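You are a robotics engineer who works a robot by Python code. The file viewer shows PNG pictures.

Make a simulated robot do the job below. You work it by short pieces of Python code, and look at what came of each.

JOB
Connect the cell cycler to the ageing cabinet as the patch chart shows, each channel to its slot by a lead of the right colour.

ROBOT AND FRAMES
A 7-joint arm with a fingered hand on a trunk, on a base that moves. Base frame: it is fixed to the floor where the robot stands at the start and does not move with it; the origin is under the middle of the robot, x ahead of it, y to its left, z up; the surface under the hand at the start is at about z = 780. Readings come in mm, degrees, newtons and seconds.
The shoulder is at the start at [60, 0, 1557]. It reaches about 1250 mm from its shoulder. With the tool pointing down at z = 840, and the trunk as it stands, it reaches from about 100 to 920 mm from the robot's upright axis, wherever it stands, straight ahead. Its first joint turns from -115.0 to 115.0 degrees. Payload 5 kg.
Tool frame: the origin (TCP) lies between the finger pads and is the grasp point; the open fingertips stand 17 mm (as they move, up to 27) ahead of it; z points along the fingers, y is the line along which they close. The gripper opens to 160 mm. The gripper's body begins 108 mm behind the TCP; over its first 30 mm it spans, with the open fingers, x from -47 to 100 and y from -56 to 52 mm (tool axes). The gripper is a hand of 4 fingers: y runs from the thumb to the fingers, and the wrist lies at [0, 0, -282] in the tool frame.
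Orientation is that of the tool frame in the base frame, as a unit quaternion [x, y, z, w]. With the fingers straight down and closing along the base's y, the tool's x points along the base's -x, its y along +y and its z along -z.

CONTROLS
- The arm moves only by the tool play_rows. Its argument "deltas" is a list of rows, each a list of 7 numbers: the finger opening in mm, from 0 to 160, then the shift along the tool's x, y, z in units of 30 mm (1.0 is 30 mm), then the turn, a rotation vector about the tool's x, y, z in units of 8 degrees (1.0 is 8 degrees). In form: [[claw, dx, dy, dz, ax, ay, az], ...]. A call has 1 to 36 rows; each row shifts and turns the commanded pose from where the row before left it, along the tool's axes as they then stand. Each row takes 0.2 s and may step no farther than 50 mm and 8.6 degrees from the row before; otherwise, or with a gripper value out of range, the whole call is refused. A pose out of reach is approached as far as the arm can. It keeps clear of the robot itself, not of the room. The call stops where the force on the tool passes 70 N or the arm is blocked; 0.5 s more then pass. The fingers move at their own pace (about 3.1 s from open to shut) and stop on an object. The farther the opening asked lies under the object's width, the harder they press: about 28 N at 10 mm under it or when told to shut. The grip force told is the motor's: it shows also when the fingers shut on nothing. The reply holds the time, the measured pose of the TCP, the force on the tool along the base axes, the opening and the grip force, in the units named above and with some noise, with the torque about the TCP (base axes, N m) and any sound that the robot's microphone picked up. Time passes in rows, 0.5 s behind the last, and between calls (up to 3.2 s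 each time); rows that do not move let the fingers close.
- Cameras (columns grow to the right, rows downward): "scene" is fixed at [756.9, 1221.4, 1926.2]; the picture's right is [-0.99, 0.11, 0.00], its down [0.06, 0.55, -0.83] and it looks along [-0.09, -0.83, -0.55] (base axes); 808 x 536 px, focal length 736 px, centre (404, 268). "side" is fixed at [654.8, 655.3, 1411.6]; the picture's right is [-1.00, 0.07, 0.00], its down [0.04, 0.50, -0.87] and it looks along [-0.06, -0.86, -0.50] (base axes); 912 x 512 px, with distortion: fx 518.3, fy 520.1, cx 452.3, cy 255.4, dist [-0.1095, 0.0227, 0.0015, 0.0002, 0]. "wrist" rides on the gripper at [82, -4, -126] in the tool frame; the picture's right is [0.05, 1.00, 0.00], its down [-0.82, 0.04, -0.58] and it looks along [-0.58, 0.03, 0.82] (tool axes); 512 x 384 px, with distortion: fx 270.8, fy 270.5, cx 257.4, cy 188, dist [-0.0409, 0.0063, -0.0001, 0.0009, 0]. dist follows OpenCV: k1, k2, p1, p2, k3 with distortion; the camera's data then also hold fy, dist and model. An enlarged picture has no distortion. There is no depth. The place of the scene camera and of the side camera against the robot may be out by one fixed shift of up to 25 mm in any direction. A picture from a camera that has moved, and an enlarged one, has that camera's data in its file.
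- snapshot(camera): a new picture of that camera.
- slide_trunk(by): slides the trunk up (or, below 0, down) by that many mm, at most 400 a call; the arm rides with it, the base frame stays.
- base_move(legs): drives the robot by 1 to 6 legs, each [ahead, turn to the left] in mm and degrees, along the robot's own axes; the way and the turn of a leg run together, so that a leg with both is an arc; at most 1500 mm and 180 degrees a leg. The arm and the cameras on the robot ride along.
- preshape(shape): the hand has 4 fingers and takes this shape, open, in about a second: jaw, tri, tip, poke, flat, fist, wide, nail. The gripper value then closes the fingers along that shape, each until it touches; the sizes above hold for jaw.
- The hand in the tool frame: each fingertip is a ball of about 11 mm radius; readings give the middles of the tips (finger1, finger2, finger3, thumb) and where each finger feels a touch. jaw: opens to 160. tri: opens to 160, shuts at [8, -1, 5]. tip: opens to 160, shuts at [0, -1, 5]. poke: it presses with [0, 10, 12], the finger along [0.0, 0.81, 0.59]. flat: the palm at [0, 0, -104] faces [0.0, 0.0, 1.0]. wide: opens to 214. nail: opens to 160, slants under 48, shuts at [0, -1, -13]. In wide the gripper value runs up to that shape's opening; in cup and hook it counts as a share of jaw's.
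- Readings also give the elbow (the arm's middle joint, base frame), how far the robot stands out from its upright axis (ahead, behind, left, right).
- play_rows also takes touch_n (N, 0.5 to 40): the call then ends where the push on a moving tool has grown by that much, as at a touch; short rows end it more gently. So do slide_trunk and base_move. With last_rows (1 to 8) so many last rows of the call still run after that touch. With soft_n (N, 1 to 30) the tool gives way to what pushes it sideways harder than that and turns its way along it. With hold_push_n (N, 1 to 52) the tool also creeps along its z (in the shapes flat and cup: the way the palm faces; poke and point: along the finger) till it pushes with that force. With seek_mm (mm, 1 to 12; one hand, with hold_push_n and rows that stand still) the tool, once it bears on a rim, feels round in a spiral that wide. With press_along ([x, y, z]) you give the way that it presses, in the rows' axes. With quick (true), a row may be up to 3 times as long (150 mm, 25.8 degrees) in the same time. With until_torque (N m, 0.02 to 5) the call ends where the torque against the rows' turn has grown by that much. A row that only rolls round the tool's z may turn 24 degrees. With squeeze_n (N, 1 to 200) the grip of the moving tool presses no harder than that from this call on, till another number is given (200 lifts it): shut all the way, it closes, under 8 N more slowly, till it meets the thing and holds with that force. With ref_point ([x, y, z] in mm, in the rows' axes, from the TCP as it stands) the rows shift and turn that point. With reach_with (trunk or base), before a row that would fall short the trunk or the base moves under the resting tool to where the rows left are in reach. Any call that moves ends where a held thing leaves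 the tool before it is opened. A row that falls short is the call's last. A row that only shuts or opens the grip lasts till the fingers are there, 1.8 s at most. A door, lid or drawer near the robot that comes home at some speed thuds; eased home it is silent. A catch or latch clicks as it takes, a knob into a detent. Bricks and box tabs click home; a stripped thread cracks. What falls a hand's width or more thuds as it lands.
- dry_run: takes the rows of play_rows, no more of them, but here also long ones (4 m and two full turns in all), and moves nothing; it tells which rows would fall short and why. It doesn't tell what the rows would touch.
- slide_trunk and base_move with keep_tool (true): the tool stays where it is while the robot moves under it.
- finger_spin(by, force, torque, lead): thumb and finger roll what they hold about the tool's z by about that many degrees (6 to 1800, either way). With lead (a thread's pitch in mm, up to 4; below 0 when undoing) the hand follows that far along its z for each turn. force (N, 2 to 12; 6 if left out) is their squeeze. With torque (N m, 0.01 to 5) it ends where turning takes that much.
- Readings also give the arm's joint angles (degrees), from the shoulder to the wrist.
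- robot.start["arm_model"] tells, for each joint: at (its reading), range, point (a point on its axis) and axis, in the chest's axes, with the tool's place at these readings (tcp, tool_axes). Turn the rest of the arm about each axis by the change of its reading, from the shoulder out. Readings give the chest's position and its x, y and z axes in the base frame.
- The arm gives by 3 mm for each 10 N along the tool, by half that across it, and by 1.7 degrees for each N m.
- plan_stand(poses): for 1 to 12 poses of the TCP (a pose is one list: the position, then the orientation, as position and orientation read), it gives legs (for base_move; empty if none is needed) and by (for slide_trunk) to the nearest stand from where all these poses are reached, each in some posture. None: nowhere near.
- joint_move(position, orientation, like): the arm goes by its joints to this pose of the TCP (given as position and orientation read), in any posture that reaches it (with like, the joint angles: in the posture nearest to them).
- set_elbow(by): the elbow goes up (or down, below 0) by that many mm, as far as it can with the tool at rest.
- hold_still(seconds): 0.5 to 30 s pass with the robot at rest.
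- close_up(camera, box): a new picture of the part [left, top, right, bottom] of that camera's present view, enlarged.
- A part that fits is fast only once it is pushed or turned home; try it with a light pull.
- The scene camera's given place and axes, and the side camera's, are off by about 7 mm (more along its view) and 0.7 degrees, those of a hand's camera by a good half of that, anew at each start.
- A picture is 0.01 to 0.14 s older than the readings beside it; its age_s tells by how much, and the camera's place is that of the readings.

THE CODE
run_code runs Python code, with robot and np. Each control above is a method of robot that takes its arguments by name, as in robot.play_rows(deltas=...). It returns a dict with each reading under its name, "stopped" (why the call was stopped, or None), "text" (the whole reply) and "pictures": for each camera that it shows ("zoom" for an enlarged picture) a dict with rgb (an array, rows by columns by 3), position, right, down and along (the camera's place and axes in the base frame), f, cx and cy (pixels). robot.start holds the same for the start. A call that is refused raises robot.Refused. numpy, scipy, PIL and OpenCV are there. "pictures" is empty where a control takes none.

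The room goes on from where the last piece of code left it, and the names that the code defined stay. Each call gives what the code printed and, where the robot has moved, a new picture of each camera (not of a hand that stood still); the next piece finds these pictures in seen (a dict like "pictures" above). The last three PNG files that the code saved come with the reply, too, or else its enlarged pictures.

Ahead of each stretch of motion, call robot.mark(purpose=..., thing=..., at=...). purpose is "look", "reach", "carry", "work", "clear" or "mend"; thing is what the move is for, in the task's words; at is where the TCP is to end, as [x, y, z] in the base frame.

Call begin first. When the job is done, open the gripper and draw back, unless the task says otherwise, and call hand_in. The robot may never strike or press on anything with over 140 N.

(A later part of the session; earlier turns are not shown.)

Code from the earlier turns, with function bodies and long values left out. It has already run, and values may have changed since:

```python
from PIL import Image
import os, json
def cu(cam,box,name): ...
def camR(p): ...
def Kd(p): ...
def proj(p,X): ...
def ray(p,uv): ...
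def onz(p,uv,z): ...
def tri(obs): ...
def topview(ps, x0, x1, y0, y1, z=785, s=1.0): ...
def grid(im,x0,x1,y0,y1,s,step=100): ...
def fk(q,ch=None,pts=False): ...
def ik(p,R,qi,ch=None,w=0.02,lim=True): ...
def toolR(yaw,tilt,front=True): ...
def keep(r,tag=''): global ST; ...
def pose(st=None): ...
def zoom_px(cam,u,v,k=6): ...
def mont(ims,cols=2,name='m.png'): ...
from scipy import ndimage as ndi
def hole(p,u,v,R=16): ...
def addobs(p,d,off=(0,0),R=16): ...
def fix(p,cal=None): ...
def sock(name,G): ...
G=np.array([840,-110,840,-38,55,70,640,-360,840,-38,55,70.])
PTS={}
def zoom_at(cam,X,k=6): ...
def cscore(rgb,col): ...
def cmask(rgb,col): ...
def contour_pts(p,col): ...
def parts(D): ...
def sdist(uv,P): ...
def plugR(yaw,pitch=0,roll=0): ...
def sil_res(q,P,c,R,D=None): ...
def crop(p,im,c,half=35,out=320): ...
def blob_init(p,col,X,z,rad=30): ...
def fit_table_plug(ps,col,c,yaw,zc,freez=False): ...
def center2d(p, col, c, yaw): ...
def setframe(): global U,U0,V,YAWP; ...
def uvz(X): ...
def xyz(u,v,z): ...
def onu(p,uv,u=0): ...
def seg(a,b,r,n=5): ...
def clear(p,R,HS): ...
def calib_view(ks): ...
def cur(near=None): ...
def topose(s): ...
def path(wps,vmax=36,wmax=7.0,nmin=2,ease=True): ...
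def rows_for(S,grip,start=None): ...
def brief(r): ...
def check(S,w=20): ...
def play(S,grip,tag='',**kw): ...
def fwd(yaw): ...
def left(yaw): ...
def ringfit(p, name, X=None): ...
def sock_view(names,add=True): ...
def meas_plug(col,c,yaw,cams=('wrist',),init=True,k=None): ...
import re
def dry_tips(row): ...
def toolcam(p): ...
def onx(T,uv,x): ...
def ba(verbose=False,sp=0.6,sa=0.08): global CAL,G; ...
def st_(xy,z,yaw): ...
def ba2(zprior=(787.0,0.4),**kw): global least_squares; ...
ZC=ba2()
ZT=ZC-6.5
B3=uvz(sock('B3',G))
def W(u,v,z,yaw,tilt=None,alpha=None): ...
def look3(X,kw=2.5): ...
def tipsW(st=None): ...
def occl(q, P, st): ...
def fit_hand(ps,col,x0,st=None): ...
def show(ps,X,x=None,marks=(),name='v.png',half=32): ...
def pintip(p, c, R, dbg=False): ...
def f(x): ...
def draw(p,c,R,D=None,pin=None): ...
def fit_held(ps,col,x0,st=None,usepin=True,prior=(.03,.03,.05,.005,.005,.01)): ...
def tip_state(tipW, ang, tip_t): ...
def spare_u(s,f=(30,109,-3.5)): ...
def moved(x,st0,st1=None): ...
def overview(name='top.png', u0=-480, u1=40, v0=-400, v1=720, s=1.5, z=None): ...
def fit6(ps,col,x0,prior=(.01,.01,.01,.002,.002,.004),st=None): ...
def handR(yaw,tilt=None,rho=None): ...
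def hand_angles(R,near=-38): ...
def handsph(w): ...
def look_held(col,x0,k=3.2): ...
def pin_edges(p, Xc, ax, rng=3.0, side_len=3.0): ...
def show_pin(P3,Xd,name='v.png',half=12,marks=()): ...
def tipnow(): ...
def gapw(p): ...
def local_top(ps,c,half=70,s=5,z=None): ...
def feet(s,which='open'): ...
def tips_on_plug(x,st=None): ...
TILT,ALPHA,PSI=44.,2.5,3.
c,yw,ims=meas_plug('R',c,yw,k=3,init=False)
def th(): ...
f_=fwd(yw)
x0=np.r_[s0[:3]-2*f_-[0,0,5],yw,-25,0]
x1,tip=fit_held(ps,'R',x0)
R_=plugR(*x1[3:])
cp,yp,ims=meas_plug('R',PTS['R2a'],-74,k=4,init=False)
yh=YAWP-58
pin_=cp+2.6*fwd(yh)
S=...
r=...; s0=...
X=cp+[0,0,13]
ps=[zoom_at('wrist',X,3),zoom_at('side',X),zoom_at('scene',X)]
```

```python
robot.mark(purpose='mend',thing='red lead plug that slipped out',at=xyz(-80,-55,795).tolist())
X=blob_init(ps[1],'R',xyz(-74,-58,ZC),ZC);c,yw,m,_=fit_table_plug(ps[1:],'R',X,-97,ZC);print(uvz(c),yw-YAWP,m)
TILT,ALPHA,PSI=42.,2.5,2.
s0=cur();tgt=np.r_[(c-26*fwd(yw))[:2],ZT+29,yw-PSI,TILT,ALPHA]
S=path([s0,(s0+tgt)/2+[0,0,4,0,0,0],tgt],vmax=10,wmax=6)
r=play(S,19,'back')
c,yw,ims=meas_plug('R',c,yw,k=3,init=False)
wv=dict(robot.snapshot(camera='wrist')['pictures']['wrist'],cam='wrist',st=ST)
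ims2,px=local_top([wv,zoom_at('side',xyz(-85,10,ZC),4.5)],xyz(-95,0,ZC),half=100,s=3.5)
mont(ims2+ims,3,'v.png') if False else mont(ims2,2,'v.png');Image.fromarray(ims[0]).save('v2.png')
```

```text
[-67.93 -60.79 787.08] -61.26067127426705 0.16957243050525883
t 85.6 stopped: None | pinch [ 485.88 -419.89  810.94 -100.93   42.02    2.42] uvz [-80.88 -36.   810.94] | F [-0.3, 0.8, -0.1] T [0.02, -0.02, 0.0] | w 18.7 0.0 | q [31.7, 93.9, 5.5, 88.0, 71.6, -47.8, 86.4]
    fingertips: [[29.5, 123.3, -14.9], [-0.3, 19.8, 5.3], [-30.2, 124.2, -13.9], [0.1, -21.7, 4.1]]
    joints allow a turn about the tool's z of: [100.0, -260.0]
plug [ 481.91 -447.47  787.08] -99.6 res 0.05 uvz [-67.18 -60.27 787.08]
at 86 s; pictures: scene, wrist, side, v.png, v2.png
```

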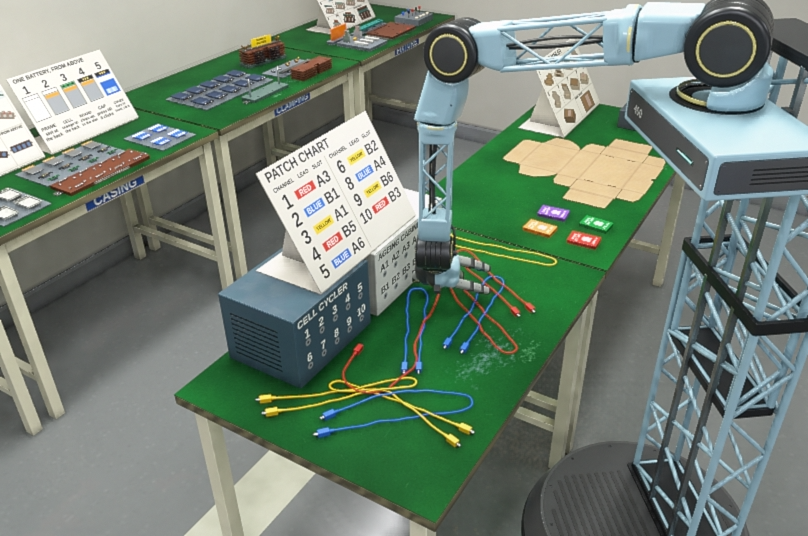

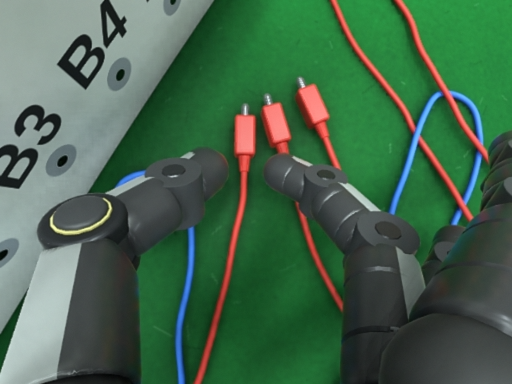

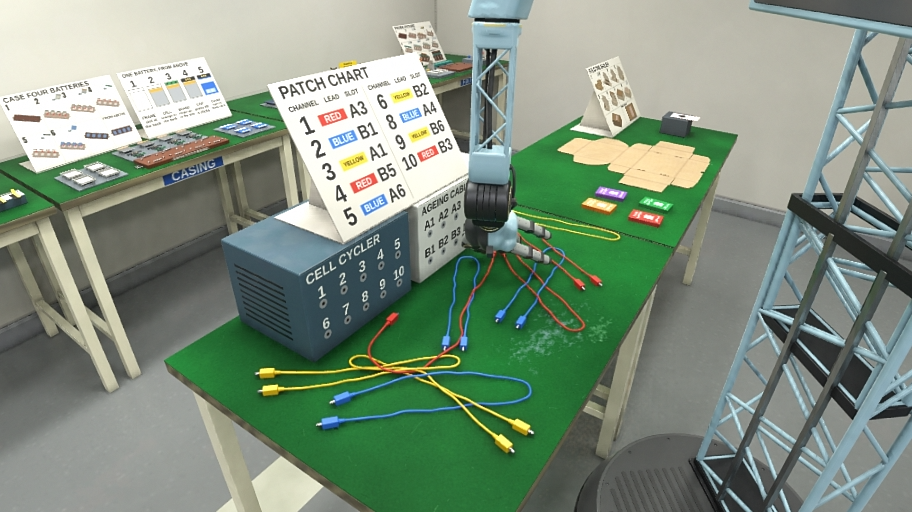

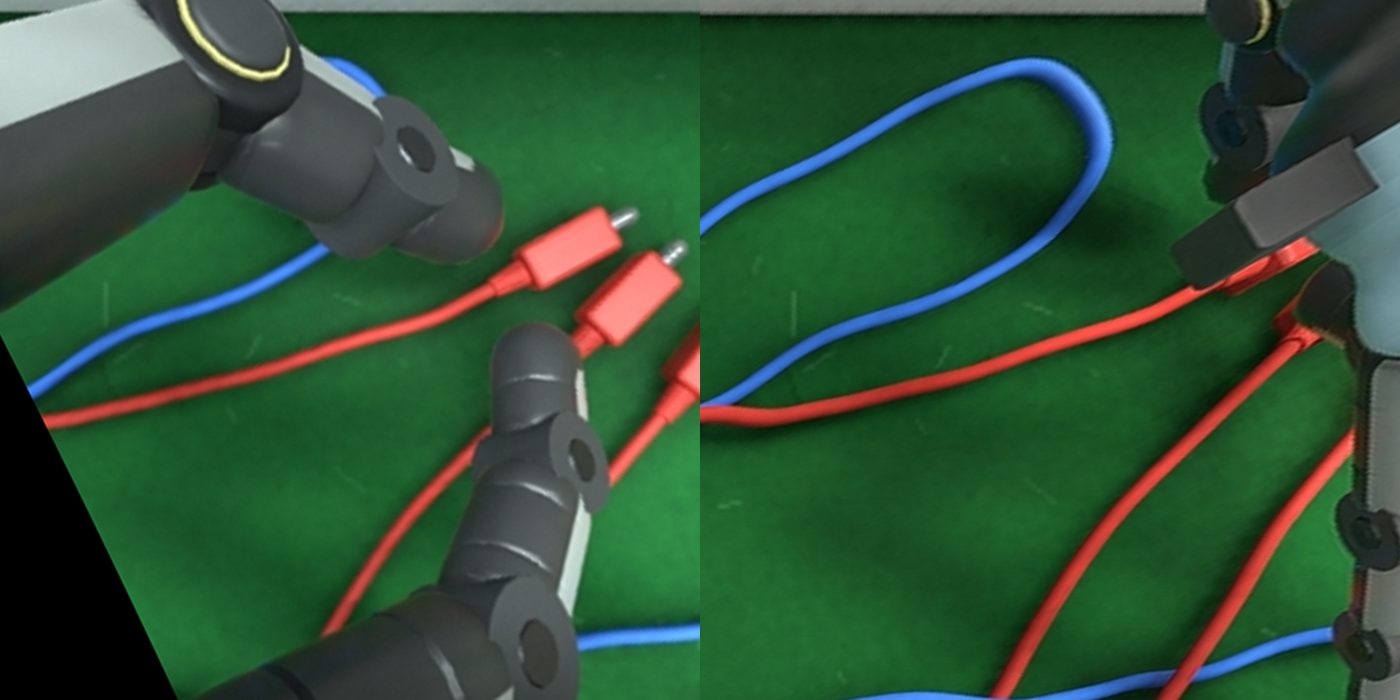

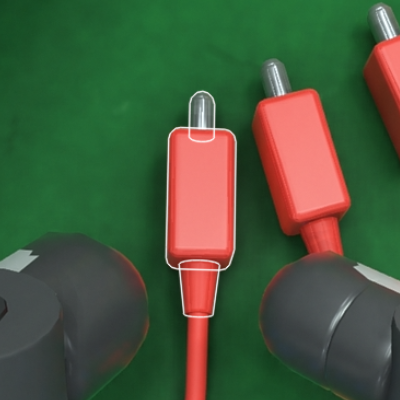

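```python
f_,l_=fwd(yw),left(yw)
def at(b,l,h): return np.r_[(c-b*f_-l*l_)[:2],ZT+h,yw-PSI,TILT,ALPHA]   # l>0: to the right
def hw(w): return (w+21.6)/2-.6
steps=[(31,13,22,19),(31,13,17,19),(25,14,16,19),(18,17,16,22),(12,23,16,28),(6,29,16,36),(5,31,16,40),(6,20,16,19)]
S=np.array([at(b,l-hw(w),h) for b,l,h,w in steps]);print(check(S))
r=play(S,[s[3] for s in steps],'wedge',touch_n=8);th()
c,yw,ims=meas_plug('R',c,yw,k=2.6,init=False);Image.fromarray(zoom_at('wrist',c,1.8)['rgb']).resize((900,675)).save('v.png')
```

```text
[15.94 69.83  1.19]
t 88.4 stopped: None | pinch [ 483.28 -444.8   795.65 -101.33   42.2     2.08] uvz [-67.73 -57.33 795.65] | F [3.6, 0.3, 4.8] T [-0.06, -0.21, 0.01] | w 25.6 2.4 | q [33.0, 95.4, 4.6, 85.1, 71.2, -46.6, 85.4]
    fingertips: [[29.5, 123.3, -14.9], [0.2, 22.7, 6.6], [-30.2, 124.2, -13.9], [-0.3, -27.0, 5.3]]
    touch: [-, -, -, [-6.5, -31.0, 19.1]]
    joints allow a turn about the tool's z of: [100.0, -260.0]
   tip heights [54.22 14.99 13.43 13.82]
plug [ 481.73 -447.52  787.08] -99.6 res 0.05 uvz [-67.29 -60.42 787.08]
at 88 s; pictures: scene, wrist, side, v.png
```

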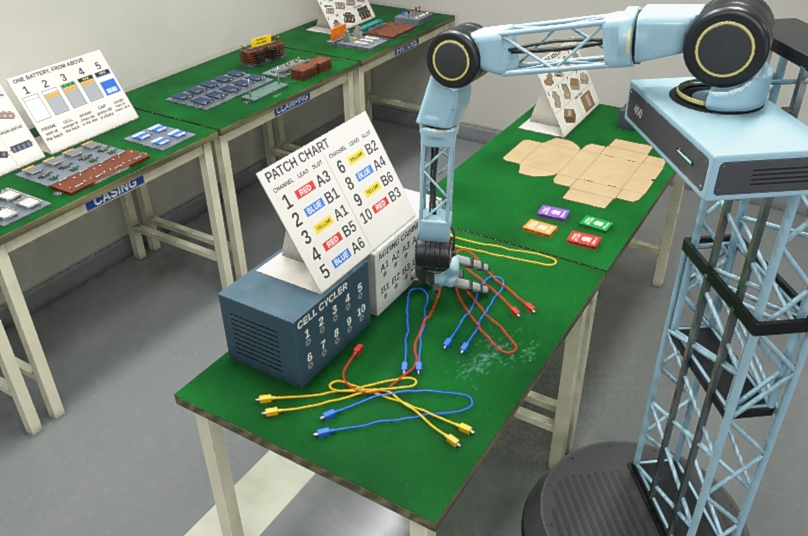

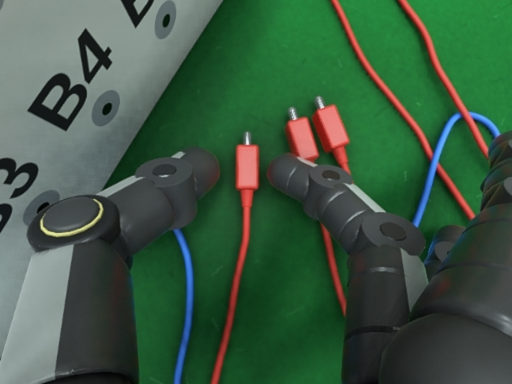

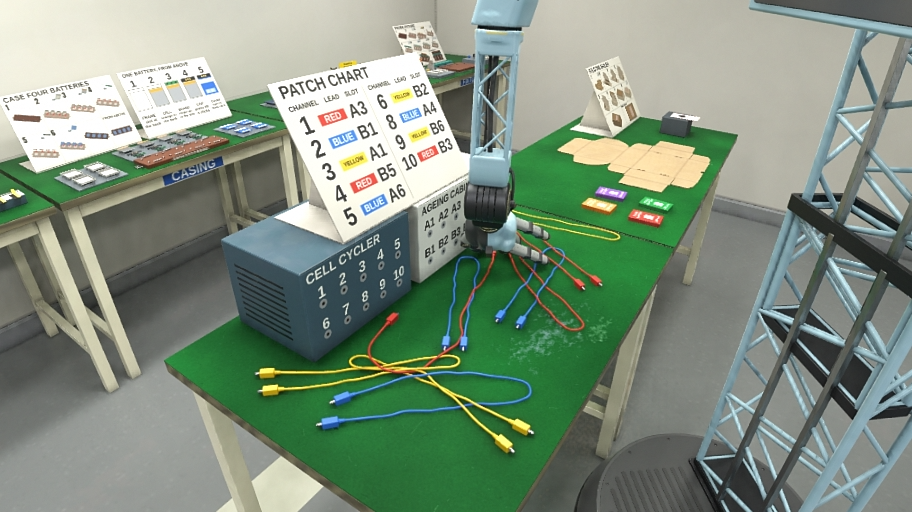

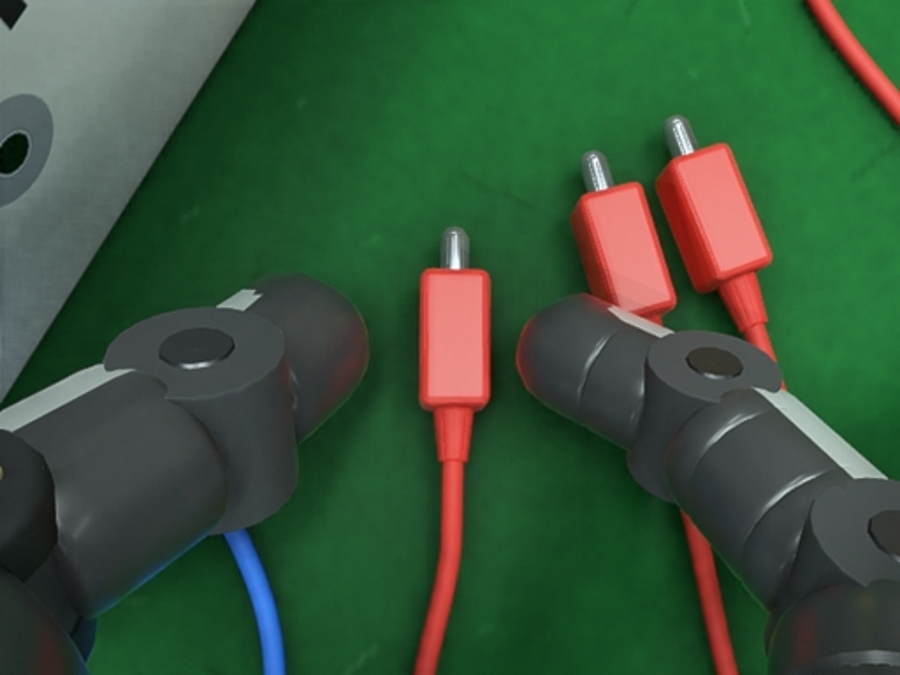

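```python
def cord_pts(p,col,z=None):
    # centre-line points of cords of one colour, on the mat
    z=ZT+2 if z is None else z;m=cmask(p['rgb'],col)>0;dt=ndi.distance_transform_edt(m);q=fix(p)
    sm=ndi.gaussian_filter(dt,1);rid=m&(dt>1.2)&(((sm>=np.roll(sm,1,0))&(sm>=np.roll(sm,-1,0))&(np.abs(np.roll(sm,2,0)+np.roll(sm,-2,0)-2*sm)>.8))|((sm>=np.roll(sm,1,1))&(sm>=np.roll(sm,-1,1))&(np.abs(np.roll(sm,2,1)+np.roll(sm,-2,1)-2*sm)>.8)))
    y,x=np.nonzero(rid);X=onz(q,np.c_[x,y],z);wd=dt[y,x]*((X-q['position'])@q['along'])/q['f']
    return X[(wd>1.2)&(wd<3.2)]
def cord_at(p,col,X,rad=12):
    C=cord_pts(p,col);i=np.argmin(np.linalg.norm(C[:,:2]-X[:2],axis=1));C=C[np.linalg.norm(C[:,:2]-C[i,:2],axis=1)<rad]
    m=C.mean(0);d=np.linalg.svd(C-m)[2][0];m=m+d*((X-m)@d)
    return m,np.degrees(np.arctan2(d[1],d[0])),len(C)
X=xyz(-78,28,ZT+2)
for p in (zoom_at('wrist',xyz(-84,43,ZT),2.5),zoom_at('side',X)):
    m,a,n=cord_at(p,'B',X);print(p['cam'],uvz(m),(a-YAWP+90)%180-90,n)
sup=m;ys=YAWP+(a-YAWP+90)%180-90
robot.mark(purpose='work',thing='rest the red plug on a cord to grip it deeper',at=(sup+[0,0,13]).tolist())
s0=cur();g=c-6*fwd(yw)
S=np.array([np.r_[g[:2],s0[2]+.6,s0[3:]]]*2)
r=play(S,0,'close',squeeze_n=3.5);th()
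s0=cur();d=sup[:2]-s0[:2]
S=np.array([np.r_[s0[:2]+d*k,ZT+h,s0[3]+(ys-1-s0[3])*k,42,2.5+2*k] for k,h in [(0.03,19),(.2,22),(.48,23),(.76,23),(.95,22.5),(1,21),(1,20)]])
r=play(S,0,'step');th()
if not r['stopped']:
    r=play(np.array([cur()]),15,'cage');th()
X=sup+[0,0,8];ps=[zoom_at('wrist',X,2.6),zoom_at('side',X),zoom_at('scene',X)];show(ps,X,None,half=35)
```

```text
wrist [-77.63  28.16 782.58] -65.85552210690523 111
side [-78.46  27.79 782.58] -65.49846951170946 31
t 89.3 stopped: None | pinch [ 481.44 -440.47  795.34 -101.37   41.98    2.69] uvz [-71.83 -55.02 795.34] | F [0.0, -0.6, 0.7] T [0.06, 0.07, 0.03] | w 19.1 3.7 | q [32.9, 95.4, 4.8, 85.2, 71.8, -46.7, 84.8]
    fingertips: [[29.8, 111.1, -5.5], [-0.1, 15.1, 5.0], [-30.2, 114.8, -7.1], [0.0, -20.3, 3.2]]
    touch: [-, -, [-36.8, 115.0, 1.2], -]
    joints allow a turn about the tool's z of: [100.0, -260.0]
   tip heights [47.82 15.55  9.09 15.29]
t 91.3 stopped: None | pinch [ 526.24 -369.89  801.54 -104.28   41.91    4.56] uvz [-79.42  28.24 801.54] | F [0.5, 0.2, -0.4] T [0.01, -0.01, 0.0] | w 0.0 4.1 | q [28.6, 96.0, 10.4, 81.5, 82.9, -52.1, 78.1]
    fingertips: [[29.1, 114.4, -6.1], [0.1, 7.0, 5.8], [-29.7, 119.3, -10.7], [0.1, -12.4, 3.8]]
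    joints allow a turn about the tool's z of: [100.0, -250.0]
   tip heights [57.83 21.14 22.47 21.08]
t 92.6 stopped: None | pinch [ 525.94 -369.79  801.54 -104.28   41.91    4.56] uvz [-79.72  28.13 801.54] | F [0.3, -0.3, 0.0] T [0.0, 0.07, 0.03] | w 16.4 0.0 | q [28.6, 96.0, 10.4, 81.6, 82.8, -52.0, 78.1]
    mean force: [-0.1, -0.16, 0.0]
    fingertips: [[30.0, 119.6, -10.9], [-0.5, 18.3, 6.3], [-30.0, 124.8, -15.7], [-0.4, -19.6, 4.0]]
    joints allow a turn about the tool's z of: [100.0, -250.0]
   tip heights [62.4  21.27 26.42 20.03]
at 93 s; pictures: scene, wrist, side, v.png
```

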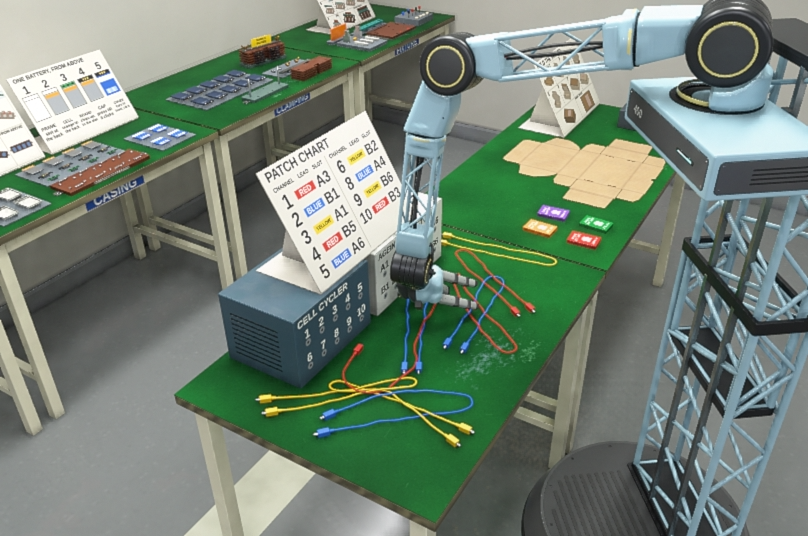

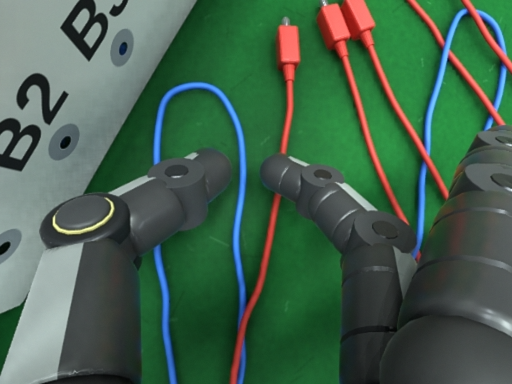

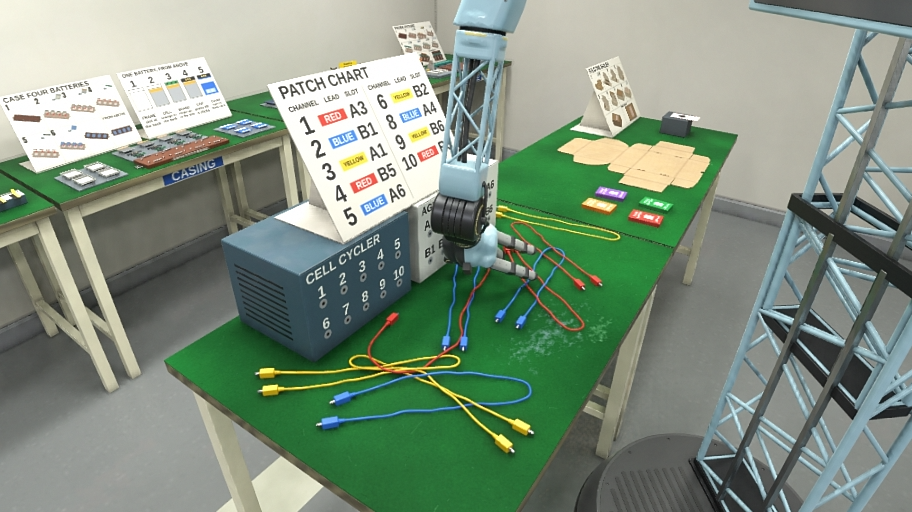

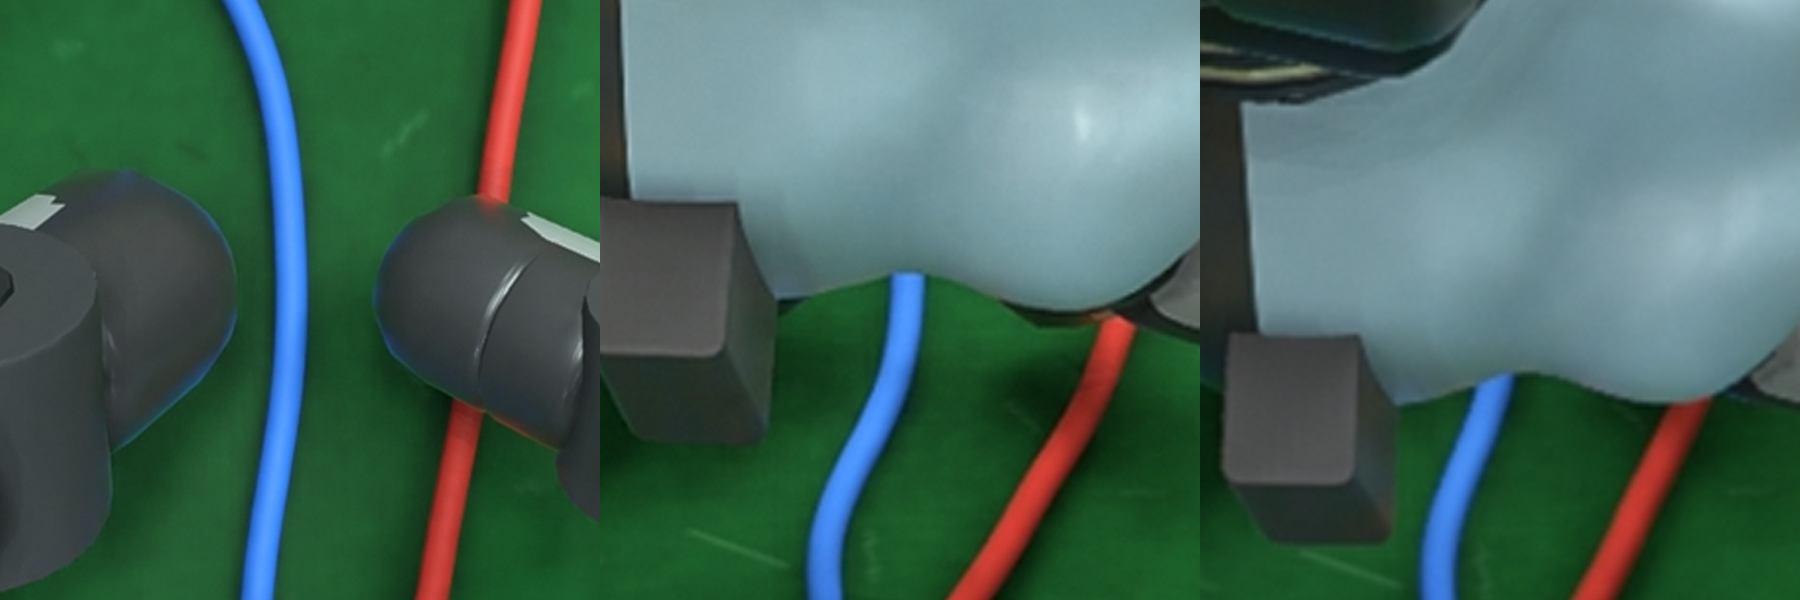

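```python
robot.mark(purpose='mend',thing='red lead plug, missed by the pinch',at=(c+[0,0,8]).tolist())
c,yw,ims=meas_plug('R',c,yw,k=3,init=False);f_,l_=fwd(yw),left(yw);g=c-6*f_
TILT,ALPHA,PSI=42.,2.5,2.
s0=cur()
S=path([s0,at(40,0,24),at(16,0,19),at(7,0,17)],vmax=22)
r=play(S,19,'back');th()
c,yw,ims=meas_plug('R',c,yw,k=3,init=False);f_,l_=fwd(yw),left(yw)
S=np.array([at(6,0,h) for h in (15.5,14.5,13.5,12.5,11.5)])
r=play(S,19,'touch',touch_n=2.5);th()
def touches(r=None):
    m=re.search(r'^touch: (.*)$',(r or ST)['text'],re.M)
    return json.loads(re.sub(r'-(?=[,\]])','null',m.group(1))) if m else [None]*4
def holding():
    t=touches();f=np.array(ST['fingertips']);return t[1] is not None and t[3] is not None and 26<f[1,1]-f[3,1]<37
def shut(sq,n=2):
    r=keep(robot.play_rows(deltas=[[0,0,0,0,0,0,0]]*n,squeeze_n=sq),'close');brief(r);th();return r
shut(4)
print('holding',holding());Image.fromarray(zoom_at('wrist',c,2.6)['rgb']).resize((768,576)).save('v.png')
```

```text
plug [ 481.46 -447.28  787.08] -100.1 res 0.17 uvz [-67.66 -60.4  787.08]
t 94.5 stopped: None | pinch [ 483.93 -440.78  796.84 -101.97   42.05    2.19] uvz [-69.67 -53.74 796.84] | F [0.3, -0.6, -0.6] T [-0.01, 0.01, 0.01] | w 20.1 0.0 | q [32.7, 95.4, 4.7, 84.8, 72.6, -46.6, 85.0]
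    fingertips: [[29.9, 125.0, -14.7], [0.3, 21.4, 6.1], [-30.0, 124.8, -15.7], [-0.8, -22.1, 3.8]]
    joints allow a turn about the tool's z of: [100.0, -260.0]
   tip heights [55.81 16.61 16.46 15.92]
plug [ 480.88 -447.38  787.08] -99.7 res 0.01 uvz [-68.05 -60.83 787.08]
t 95.6 stopped: stopped in row 3: the force on the tool changed by as much as was asked; the commanded pose now lies on the row's line, as far along as the tool got | pinch [ 480.11 -442.78  796.25 -101.9    42.2     2.64] uvz [-71.47 -57.66 796.25] | F [0.1, 0.5, 1.9] T [-0.02, -0.05, 0.03] | w 19.1 0.1 | q [32.7, 95.5, 4.6, 84.8, 72.9, -46.7, 84.4]
    fingertips: [[29.9, 125.0, -14.7], [0.3, 21.4, 6.1], [-30.0, 124.8, -15.7], [-0.8, -22.1, 3.8]]
    touch: [-, -, -, [-8.3, -23.9, 19.0]]
    joints allow a turn about the tool's z of: [100.0, -260.0]
   tip heights [56.22 16.19 16.76 15.15]
t 96.9 stopped: None | pinch [ 480.31 -443.08  796.25 -101.9    42.2     2.64] uvz [-71.13 -57.78 796.25] | F [-0.3, 0.4, 0.9] T [-0.03, -0.03, 0.02] | w 8.5 3.2 | q [32.7, 95.5, 4.6, 84.7, 72.9, -46.7, 84.3]
    mean force: [0.42, 0.03, 1.63]
    fingertips: [[30.2, 116.6, -8.2], [0.6, 15.1, 6.3], [-29.9, 116.7, -7.4], [-0.5, -16.9, 4.0]]
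    touch: [-, [-1.5, 6.1, 8.4], -, [-1.9, -6.6, 7.5]]
    joints allow a turn about the tool's z of: [100.0, -260.0]
   tip heights [51.23 15.96 10.31 15.44]
holding True
at 97 s; pictures: scene, wrist, side, v.png
```

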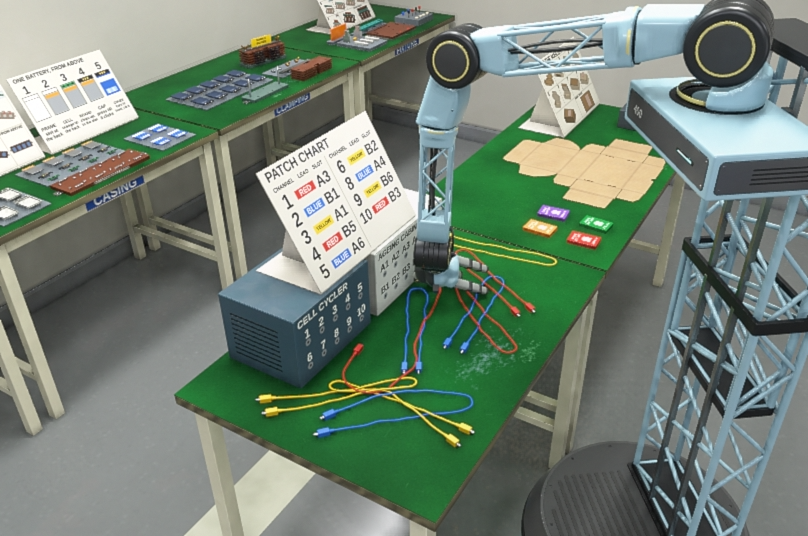

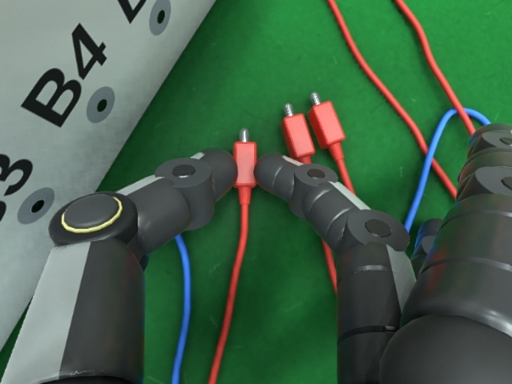

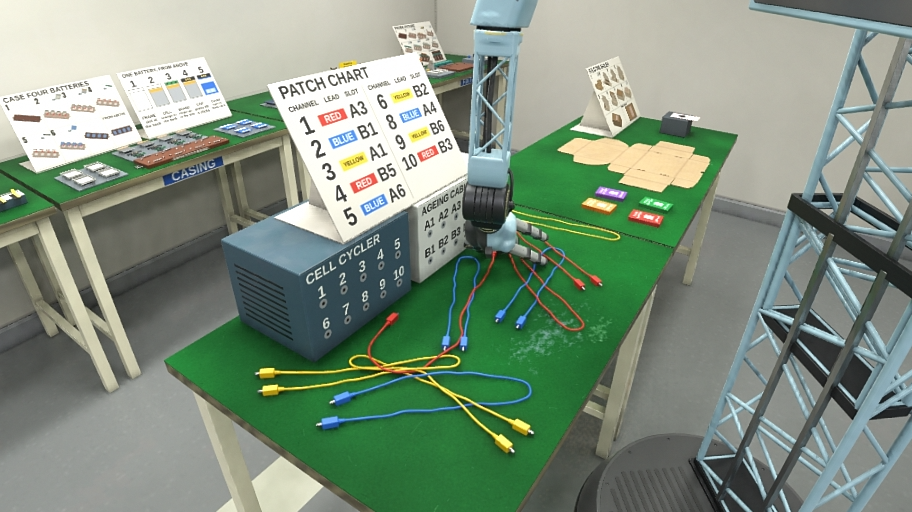

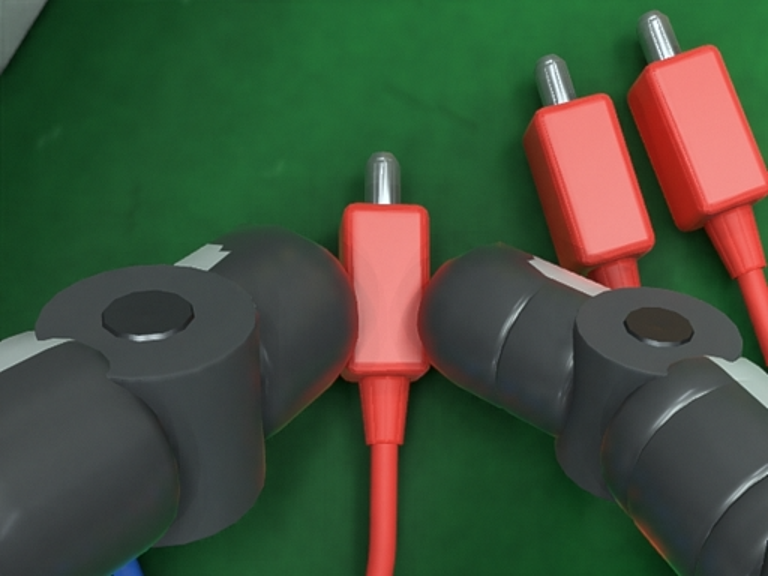

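```python
robot.mark(purpose='work',thing='rest the red plug on a cord to grip it deeper',at=(sup+[0,0,13]).tolist())
s0=cur();d=(sup+1.0*left(ys))[:2]-s0[:2]
S=np.array([np.r_[s0[:2]+d*k,ZT+h,s0[3]+(ys-1-s0[3])*k,42,2.5+1*k] for k,h in [(0.03,20),(.2,23),(.48,23.5),(.76,23.5),(.95,23),(1,21.5),(1,20.5)]])
r=play(S,0,'step');th()
pA=zoom_at('wrist',sup+[0,0,8],2.6)
if not r['stopped']:
    r=keep(robot.play_rows(deltas=[[15,0,0,0,0,0,0]]),'cage');brief(r);th()
X=sup+[0,0,8];ps=[zoom_at('wrist',X,2.6),zoom_at('side',X),zoom_at('scene',X)];show([pA]+ps[:2],X,None,half=35)
```

```text
t 98.8 stopped: None | pinch [ 528.32 -369.93  801.35 -103.68   42.11    3.89] uvz [-77.75  29.47 801.35] | F [-0.4, -0.6, 1.7] T [0.06, 0.25, 0.07] | w 7.8 3.7 | q [28.2, 95.8, 9.9, 82.2, 81.8, -51.6, 79.4]
    fingertips: [[30.1, 107.1, -2.1], [0.6, 15.1, 6.3], [-29.7, 109.7, -4.5], [-0.1, -16.5, 4.5]]
    touch: [-, [-2.5, 6.4, 9.1], -, [-1.7, -5.9, 6.8]]
    joints allow a turn about the tool's z of: [90.0, -250.0]
   tip heights [53.58 21.38 15.52 20.1 ]
t 99.9 stopped: None | pinch [ 529.34 -369.13  800.15 -103.8    42.1     3.5 ] uvz [-77.43  30.73 800.15] | F [-0.4, -0.2, 1.0] T [0.04, 0.0, 0.02] | w 15.2 0.1 | q [28.1, 95.9, 9.8, 82.1, 81.6, -51.5, 80.0]
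    mean force: [-0.03, -0.36, 0.71]
    fingertips: [[29.6, 124.6, -14.7], [-0.1, 17.4, 5.4], [-29.8, 125.1, -16.5], [0.1, -21.2, 4.0]]
    joints allow a turn about the tool's z of: [90.0, -250.0]
   tip heights [61.73 20.42 23.34 19.23]
at 100 s; pictures: scene, wrist, side, v.png
```

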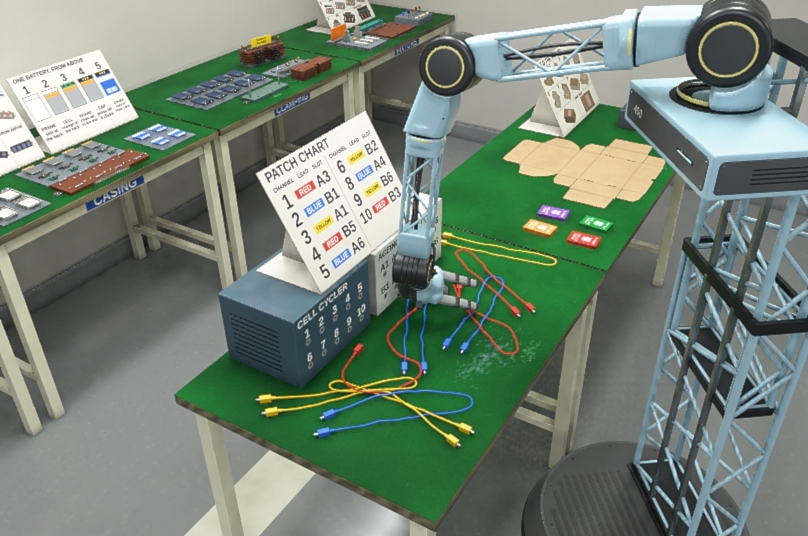

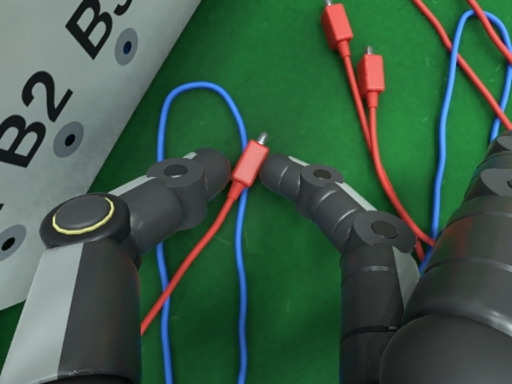

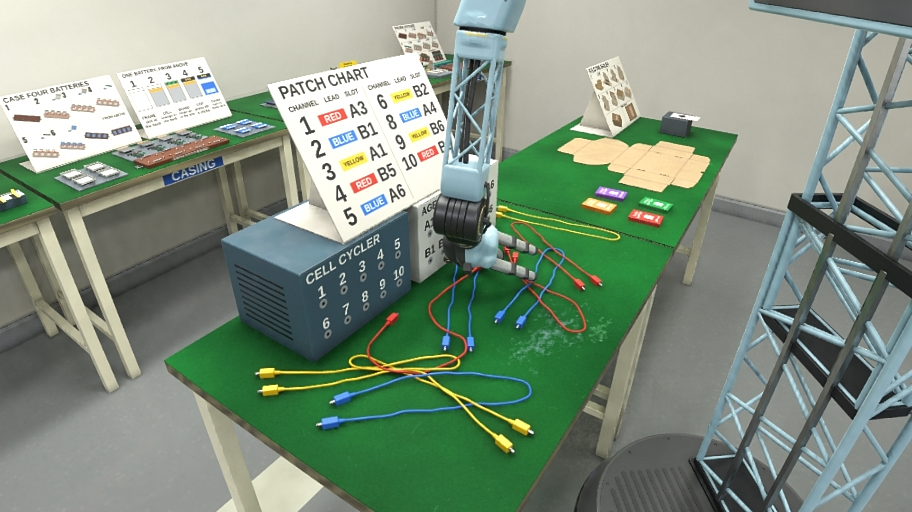

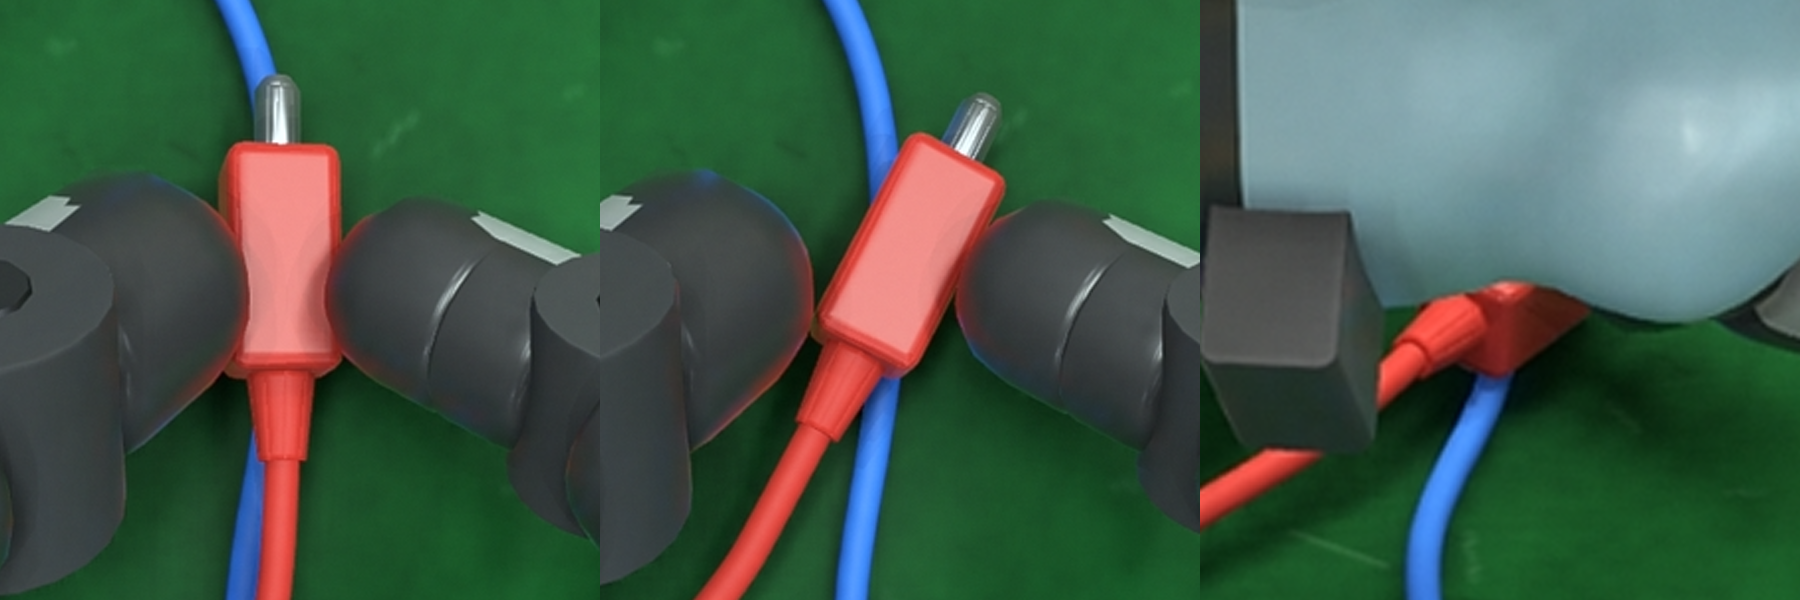

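```python
x0=np.r_[sup+5*fwd(ys-25)+[0,0,8.5],ys-27,0,0]
xb=fit6(ps[:2],'R',x0,st=ST,prior=(.01,.01,.3,.002,.01,.01))
g=xb[:3]-4.5*fwd(xb[3]);s0=cur()
tg=np.r_[g[:2],ZT+17,YAWP-81,48,5.3]
S=np.array([s0+(tg-s0)*k for k in (.3,.65,1)]+[tg-[0,0,h,0,0,0] for h in (1.5,2.7,3.9,5.1)]);print(check(S))
r=play(S,17,'lower',touch_n=3);th()
p=zoom_at('wrist',xb[:3],2.6);xb=fit6([p],'R',xb,st=ST,prior=(.01,.01,2,.002,.01,.01));tips_on_plug(xb);show([p],xb[:3],xb,half=35)
```

```text
fit6 [-77.27  22.95 791.21] above flat 4.1 yaw,pitch,roll [-92.01   2.44  -1.36] [223, 109] 0.1
[ 5.09 55.43 -4.  ]
t 101.9 stopped: stopped in row 7: the force on the tool changed by as much as was asked; the commanded pose now lies on the row's line, as far along as the tool got | pinch [ 527.85 -372.73  796.04 -118.82   48.04    5.39] uvz [-76.42  26.97 796.04] | F [-0.8, -0.4, 0.9] T [0.01, -0.03, -0.04] | w 17.4 0.0 | q [28.7, 101.1, 14.0, 68.9, 96.9, -62.7, 72.5]
    fingertips: [[29.6, 124.6, -14.7], [-0.5, 19.1, 5.5], [-29.5, 123.5, -14.2], [0.1, -21.2, 4.0]]
    touch: [-, -, -, [-7.6, -22.8, 19.1]]
    joints allow a turn about the tool's z of: [100.0, -240.0]
   tip heights [62.32 16.68 18.14 14.34]
fit6 [-77.66  22.62 791.14] above flat 4.1 yaw,pitch,roll [-93.59   6.55   1.5 ] [241] 0.043
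finger, thumb in plug frame [  0.27 -17.51   6.59] [-9.27 21.61  4.3 ] mid [-4.5   2.05  5.45]
at 102 s; pictures: scene, wrist, side, v.png
```

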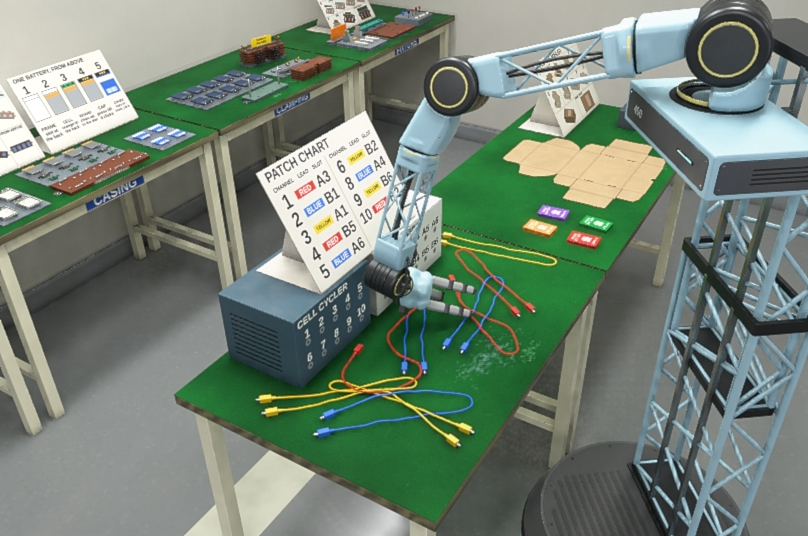

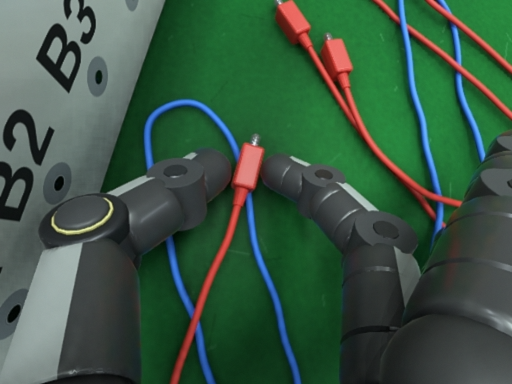

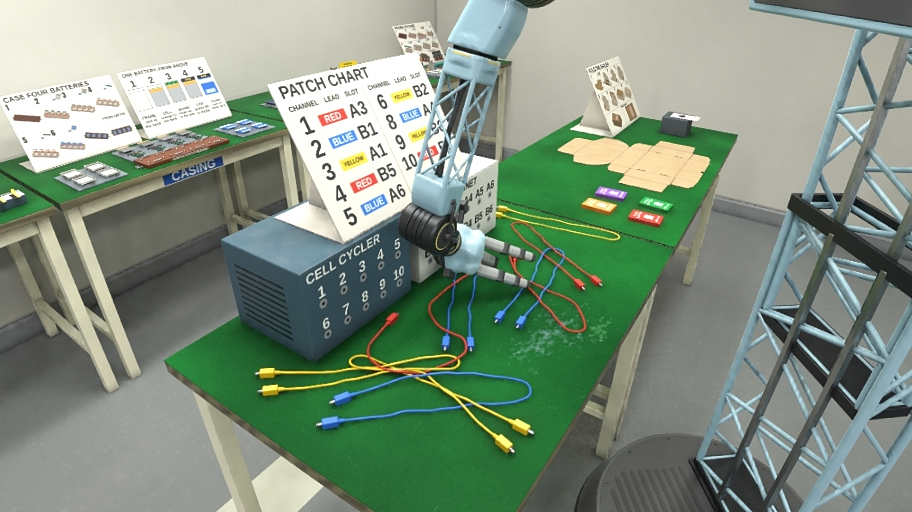

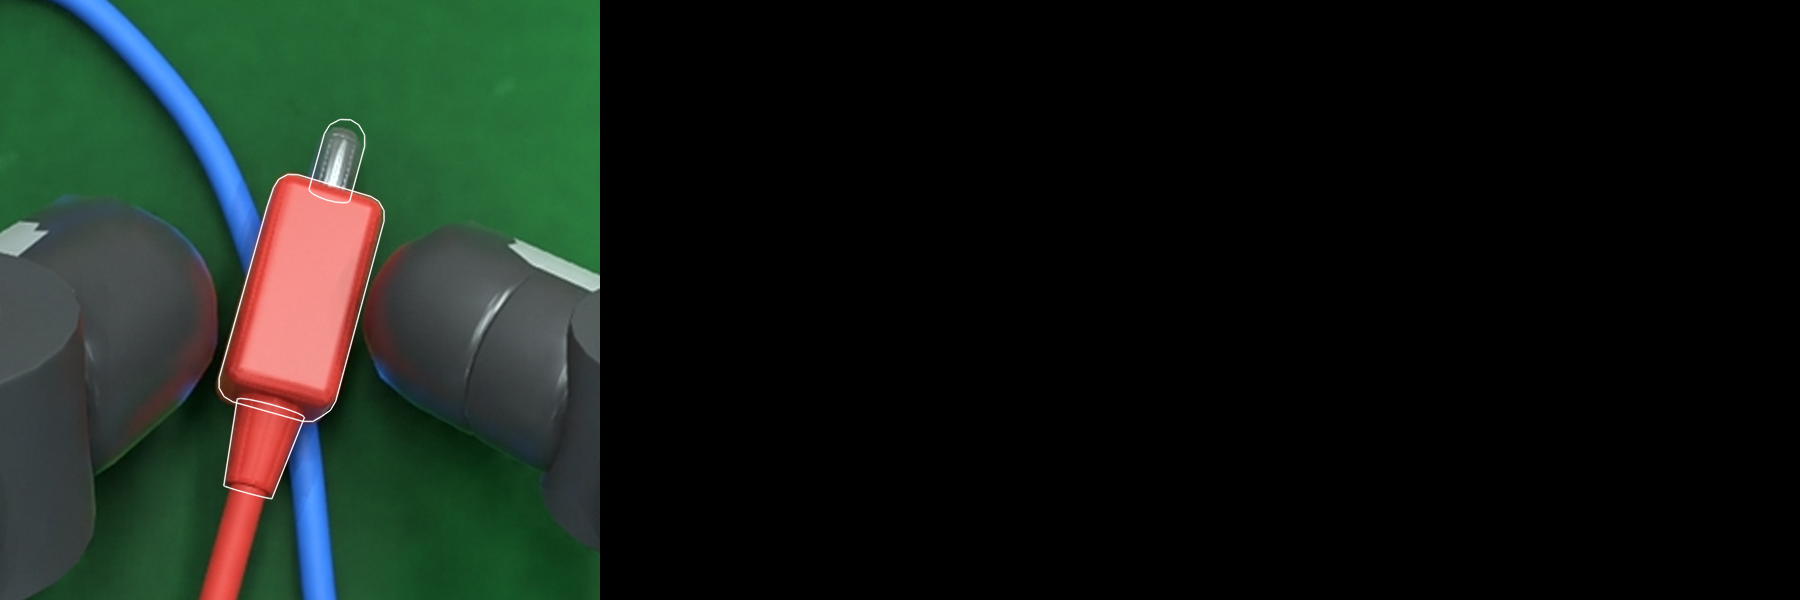

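```python
s0=cur();S=np.array([s0+np.r_[(-.8*left(s0[3]))[:2],-.6,0,0,-1.6]])
r=play(S,17,'level');th()
shut(6);print('holding',holding())
st0=ST;p=zoom_at('wrist',xb[:3],2.6);xh=fit6([p],'R',xb,st=ST,prior=(.01,.01,2,.002,.1,.01));tips_on_plug(xh);pA=p
if holding():
    robot.mark(purpose='carry',thing='red lead plug to slot B3',at=(sock('B3',G)-18*U).tolist())
    s0=cur();a=uvz(s0[:3])
    S=path([s0,W(a[0]-1,a[1]-1,a[2]+14,s0[3]+3,48,6),W(-62,14,832,YAWP-40,48,5),W(-42,B3[1],B3[2]+5,YAWP+2,48,3)],vmax=14,wmax=7);print(len(S),check(S))
    r=play(S,0,'carry')
    X=sock('B3',G)-25*U;ps=[zoom_at('wrist',X,2.6),zoom_at('side',X),zoom_at('scene',X)];show(ps,X,None,half=35)
    Image.fromarray(pA['rgb']).save('v2.png')
```

```text
t 102.6 stopped: None | pinch [ 526.74 -371.38  795.53 -118.7    48.09    3.87] uvz [-78.12  27.35 795.53] | F [-0.5, 0.1, 3.3] T [-0.02, -0.02, -0.07] | w 17.0 0.1 | q [28.4, 100.8, 13.5, 69.9, 96.0, -62.0, 74.9]
    fingertips: [[29.6, 124.6, -14.7], [-0.5, 19.1, 5.5], [-29.7, 124.7, -15.1], [0.1, -21.2, 4.0]]
    touch: [-, -, -, [-8.4, -23.5, 19.0]]
    joints allow a turn about the tool's z of: [100.0, -240.0]
   tip heights [58.61 15.67 14.85 14.4 ]
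t 104.1 stopped: None | pinch [ 526.29 -371.15  796.43 -119.     47.98    4.4 ] uvz [-78.61  27.27 796.43] | F [-1.6, 2.9, 2.1] T [0.2, 0.19, -0.22] | w 8.3 5.3 | q [28.6, 100.8, 13.8, 69.7, 96.4, -62.2, 74.3]
    mean force: [-0.03, 0.59, 1.14]
    fingertips: [[30.5, 113.1, -4.7], [-1.1, 15.3, 6.5], [-29.7, 117.7, -9.2], [0.1, -18.0, 4.3]]
    touch: [-, [0.3, 5.7, 6.4], -, [-1.5, -7.3, 4.1]]
    joints allow a turn about the tool's z of: [100.0, -240.0]
   tip heights [53.73 15.34 12.5  15.14]
holding True
fit6 [-78.67  22.54 789.  ] above flat 1.9 yaw,pitch,roll [-87.46   6.04   0.22] [315] 0.049
finger, thumb in plug frame [ -2.12 -14.98   7.24] [-6.47 18.13  7.37] mid [-4.29  1.58  7.3 ]
15 [ 7.62 58.98  5.3 ]
t 107.6 stopped: None | pinch [ 540.59 -413.49  827.27  -35.29   48.65    2.66] uvz [-41.44   2.46 827.27] | F [-0.5, 0.5, -0.4] T [0.0, 0.0, -0.03] | w 8.4 3.1 | q [26.0, 96.9, -13.3, 99.7, 1.1, -63.9, 104.6]
    fingertips: [[29.9, 104.3, -0.9], [-1.1, 15.3, 6.5], [-30.2, 105.7, -1.5], [0.1, -18.0, 4.3]]
    touch: [-, [0.7, 5.7, 6.4], -, [-0.3, -6.9, 4.0]]
    joints allow a turn about the tool's z of: [140.0, -80.0]
at 108 s; pictures: scene, wrist, side, v.png, v2.png
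```

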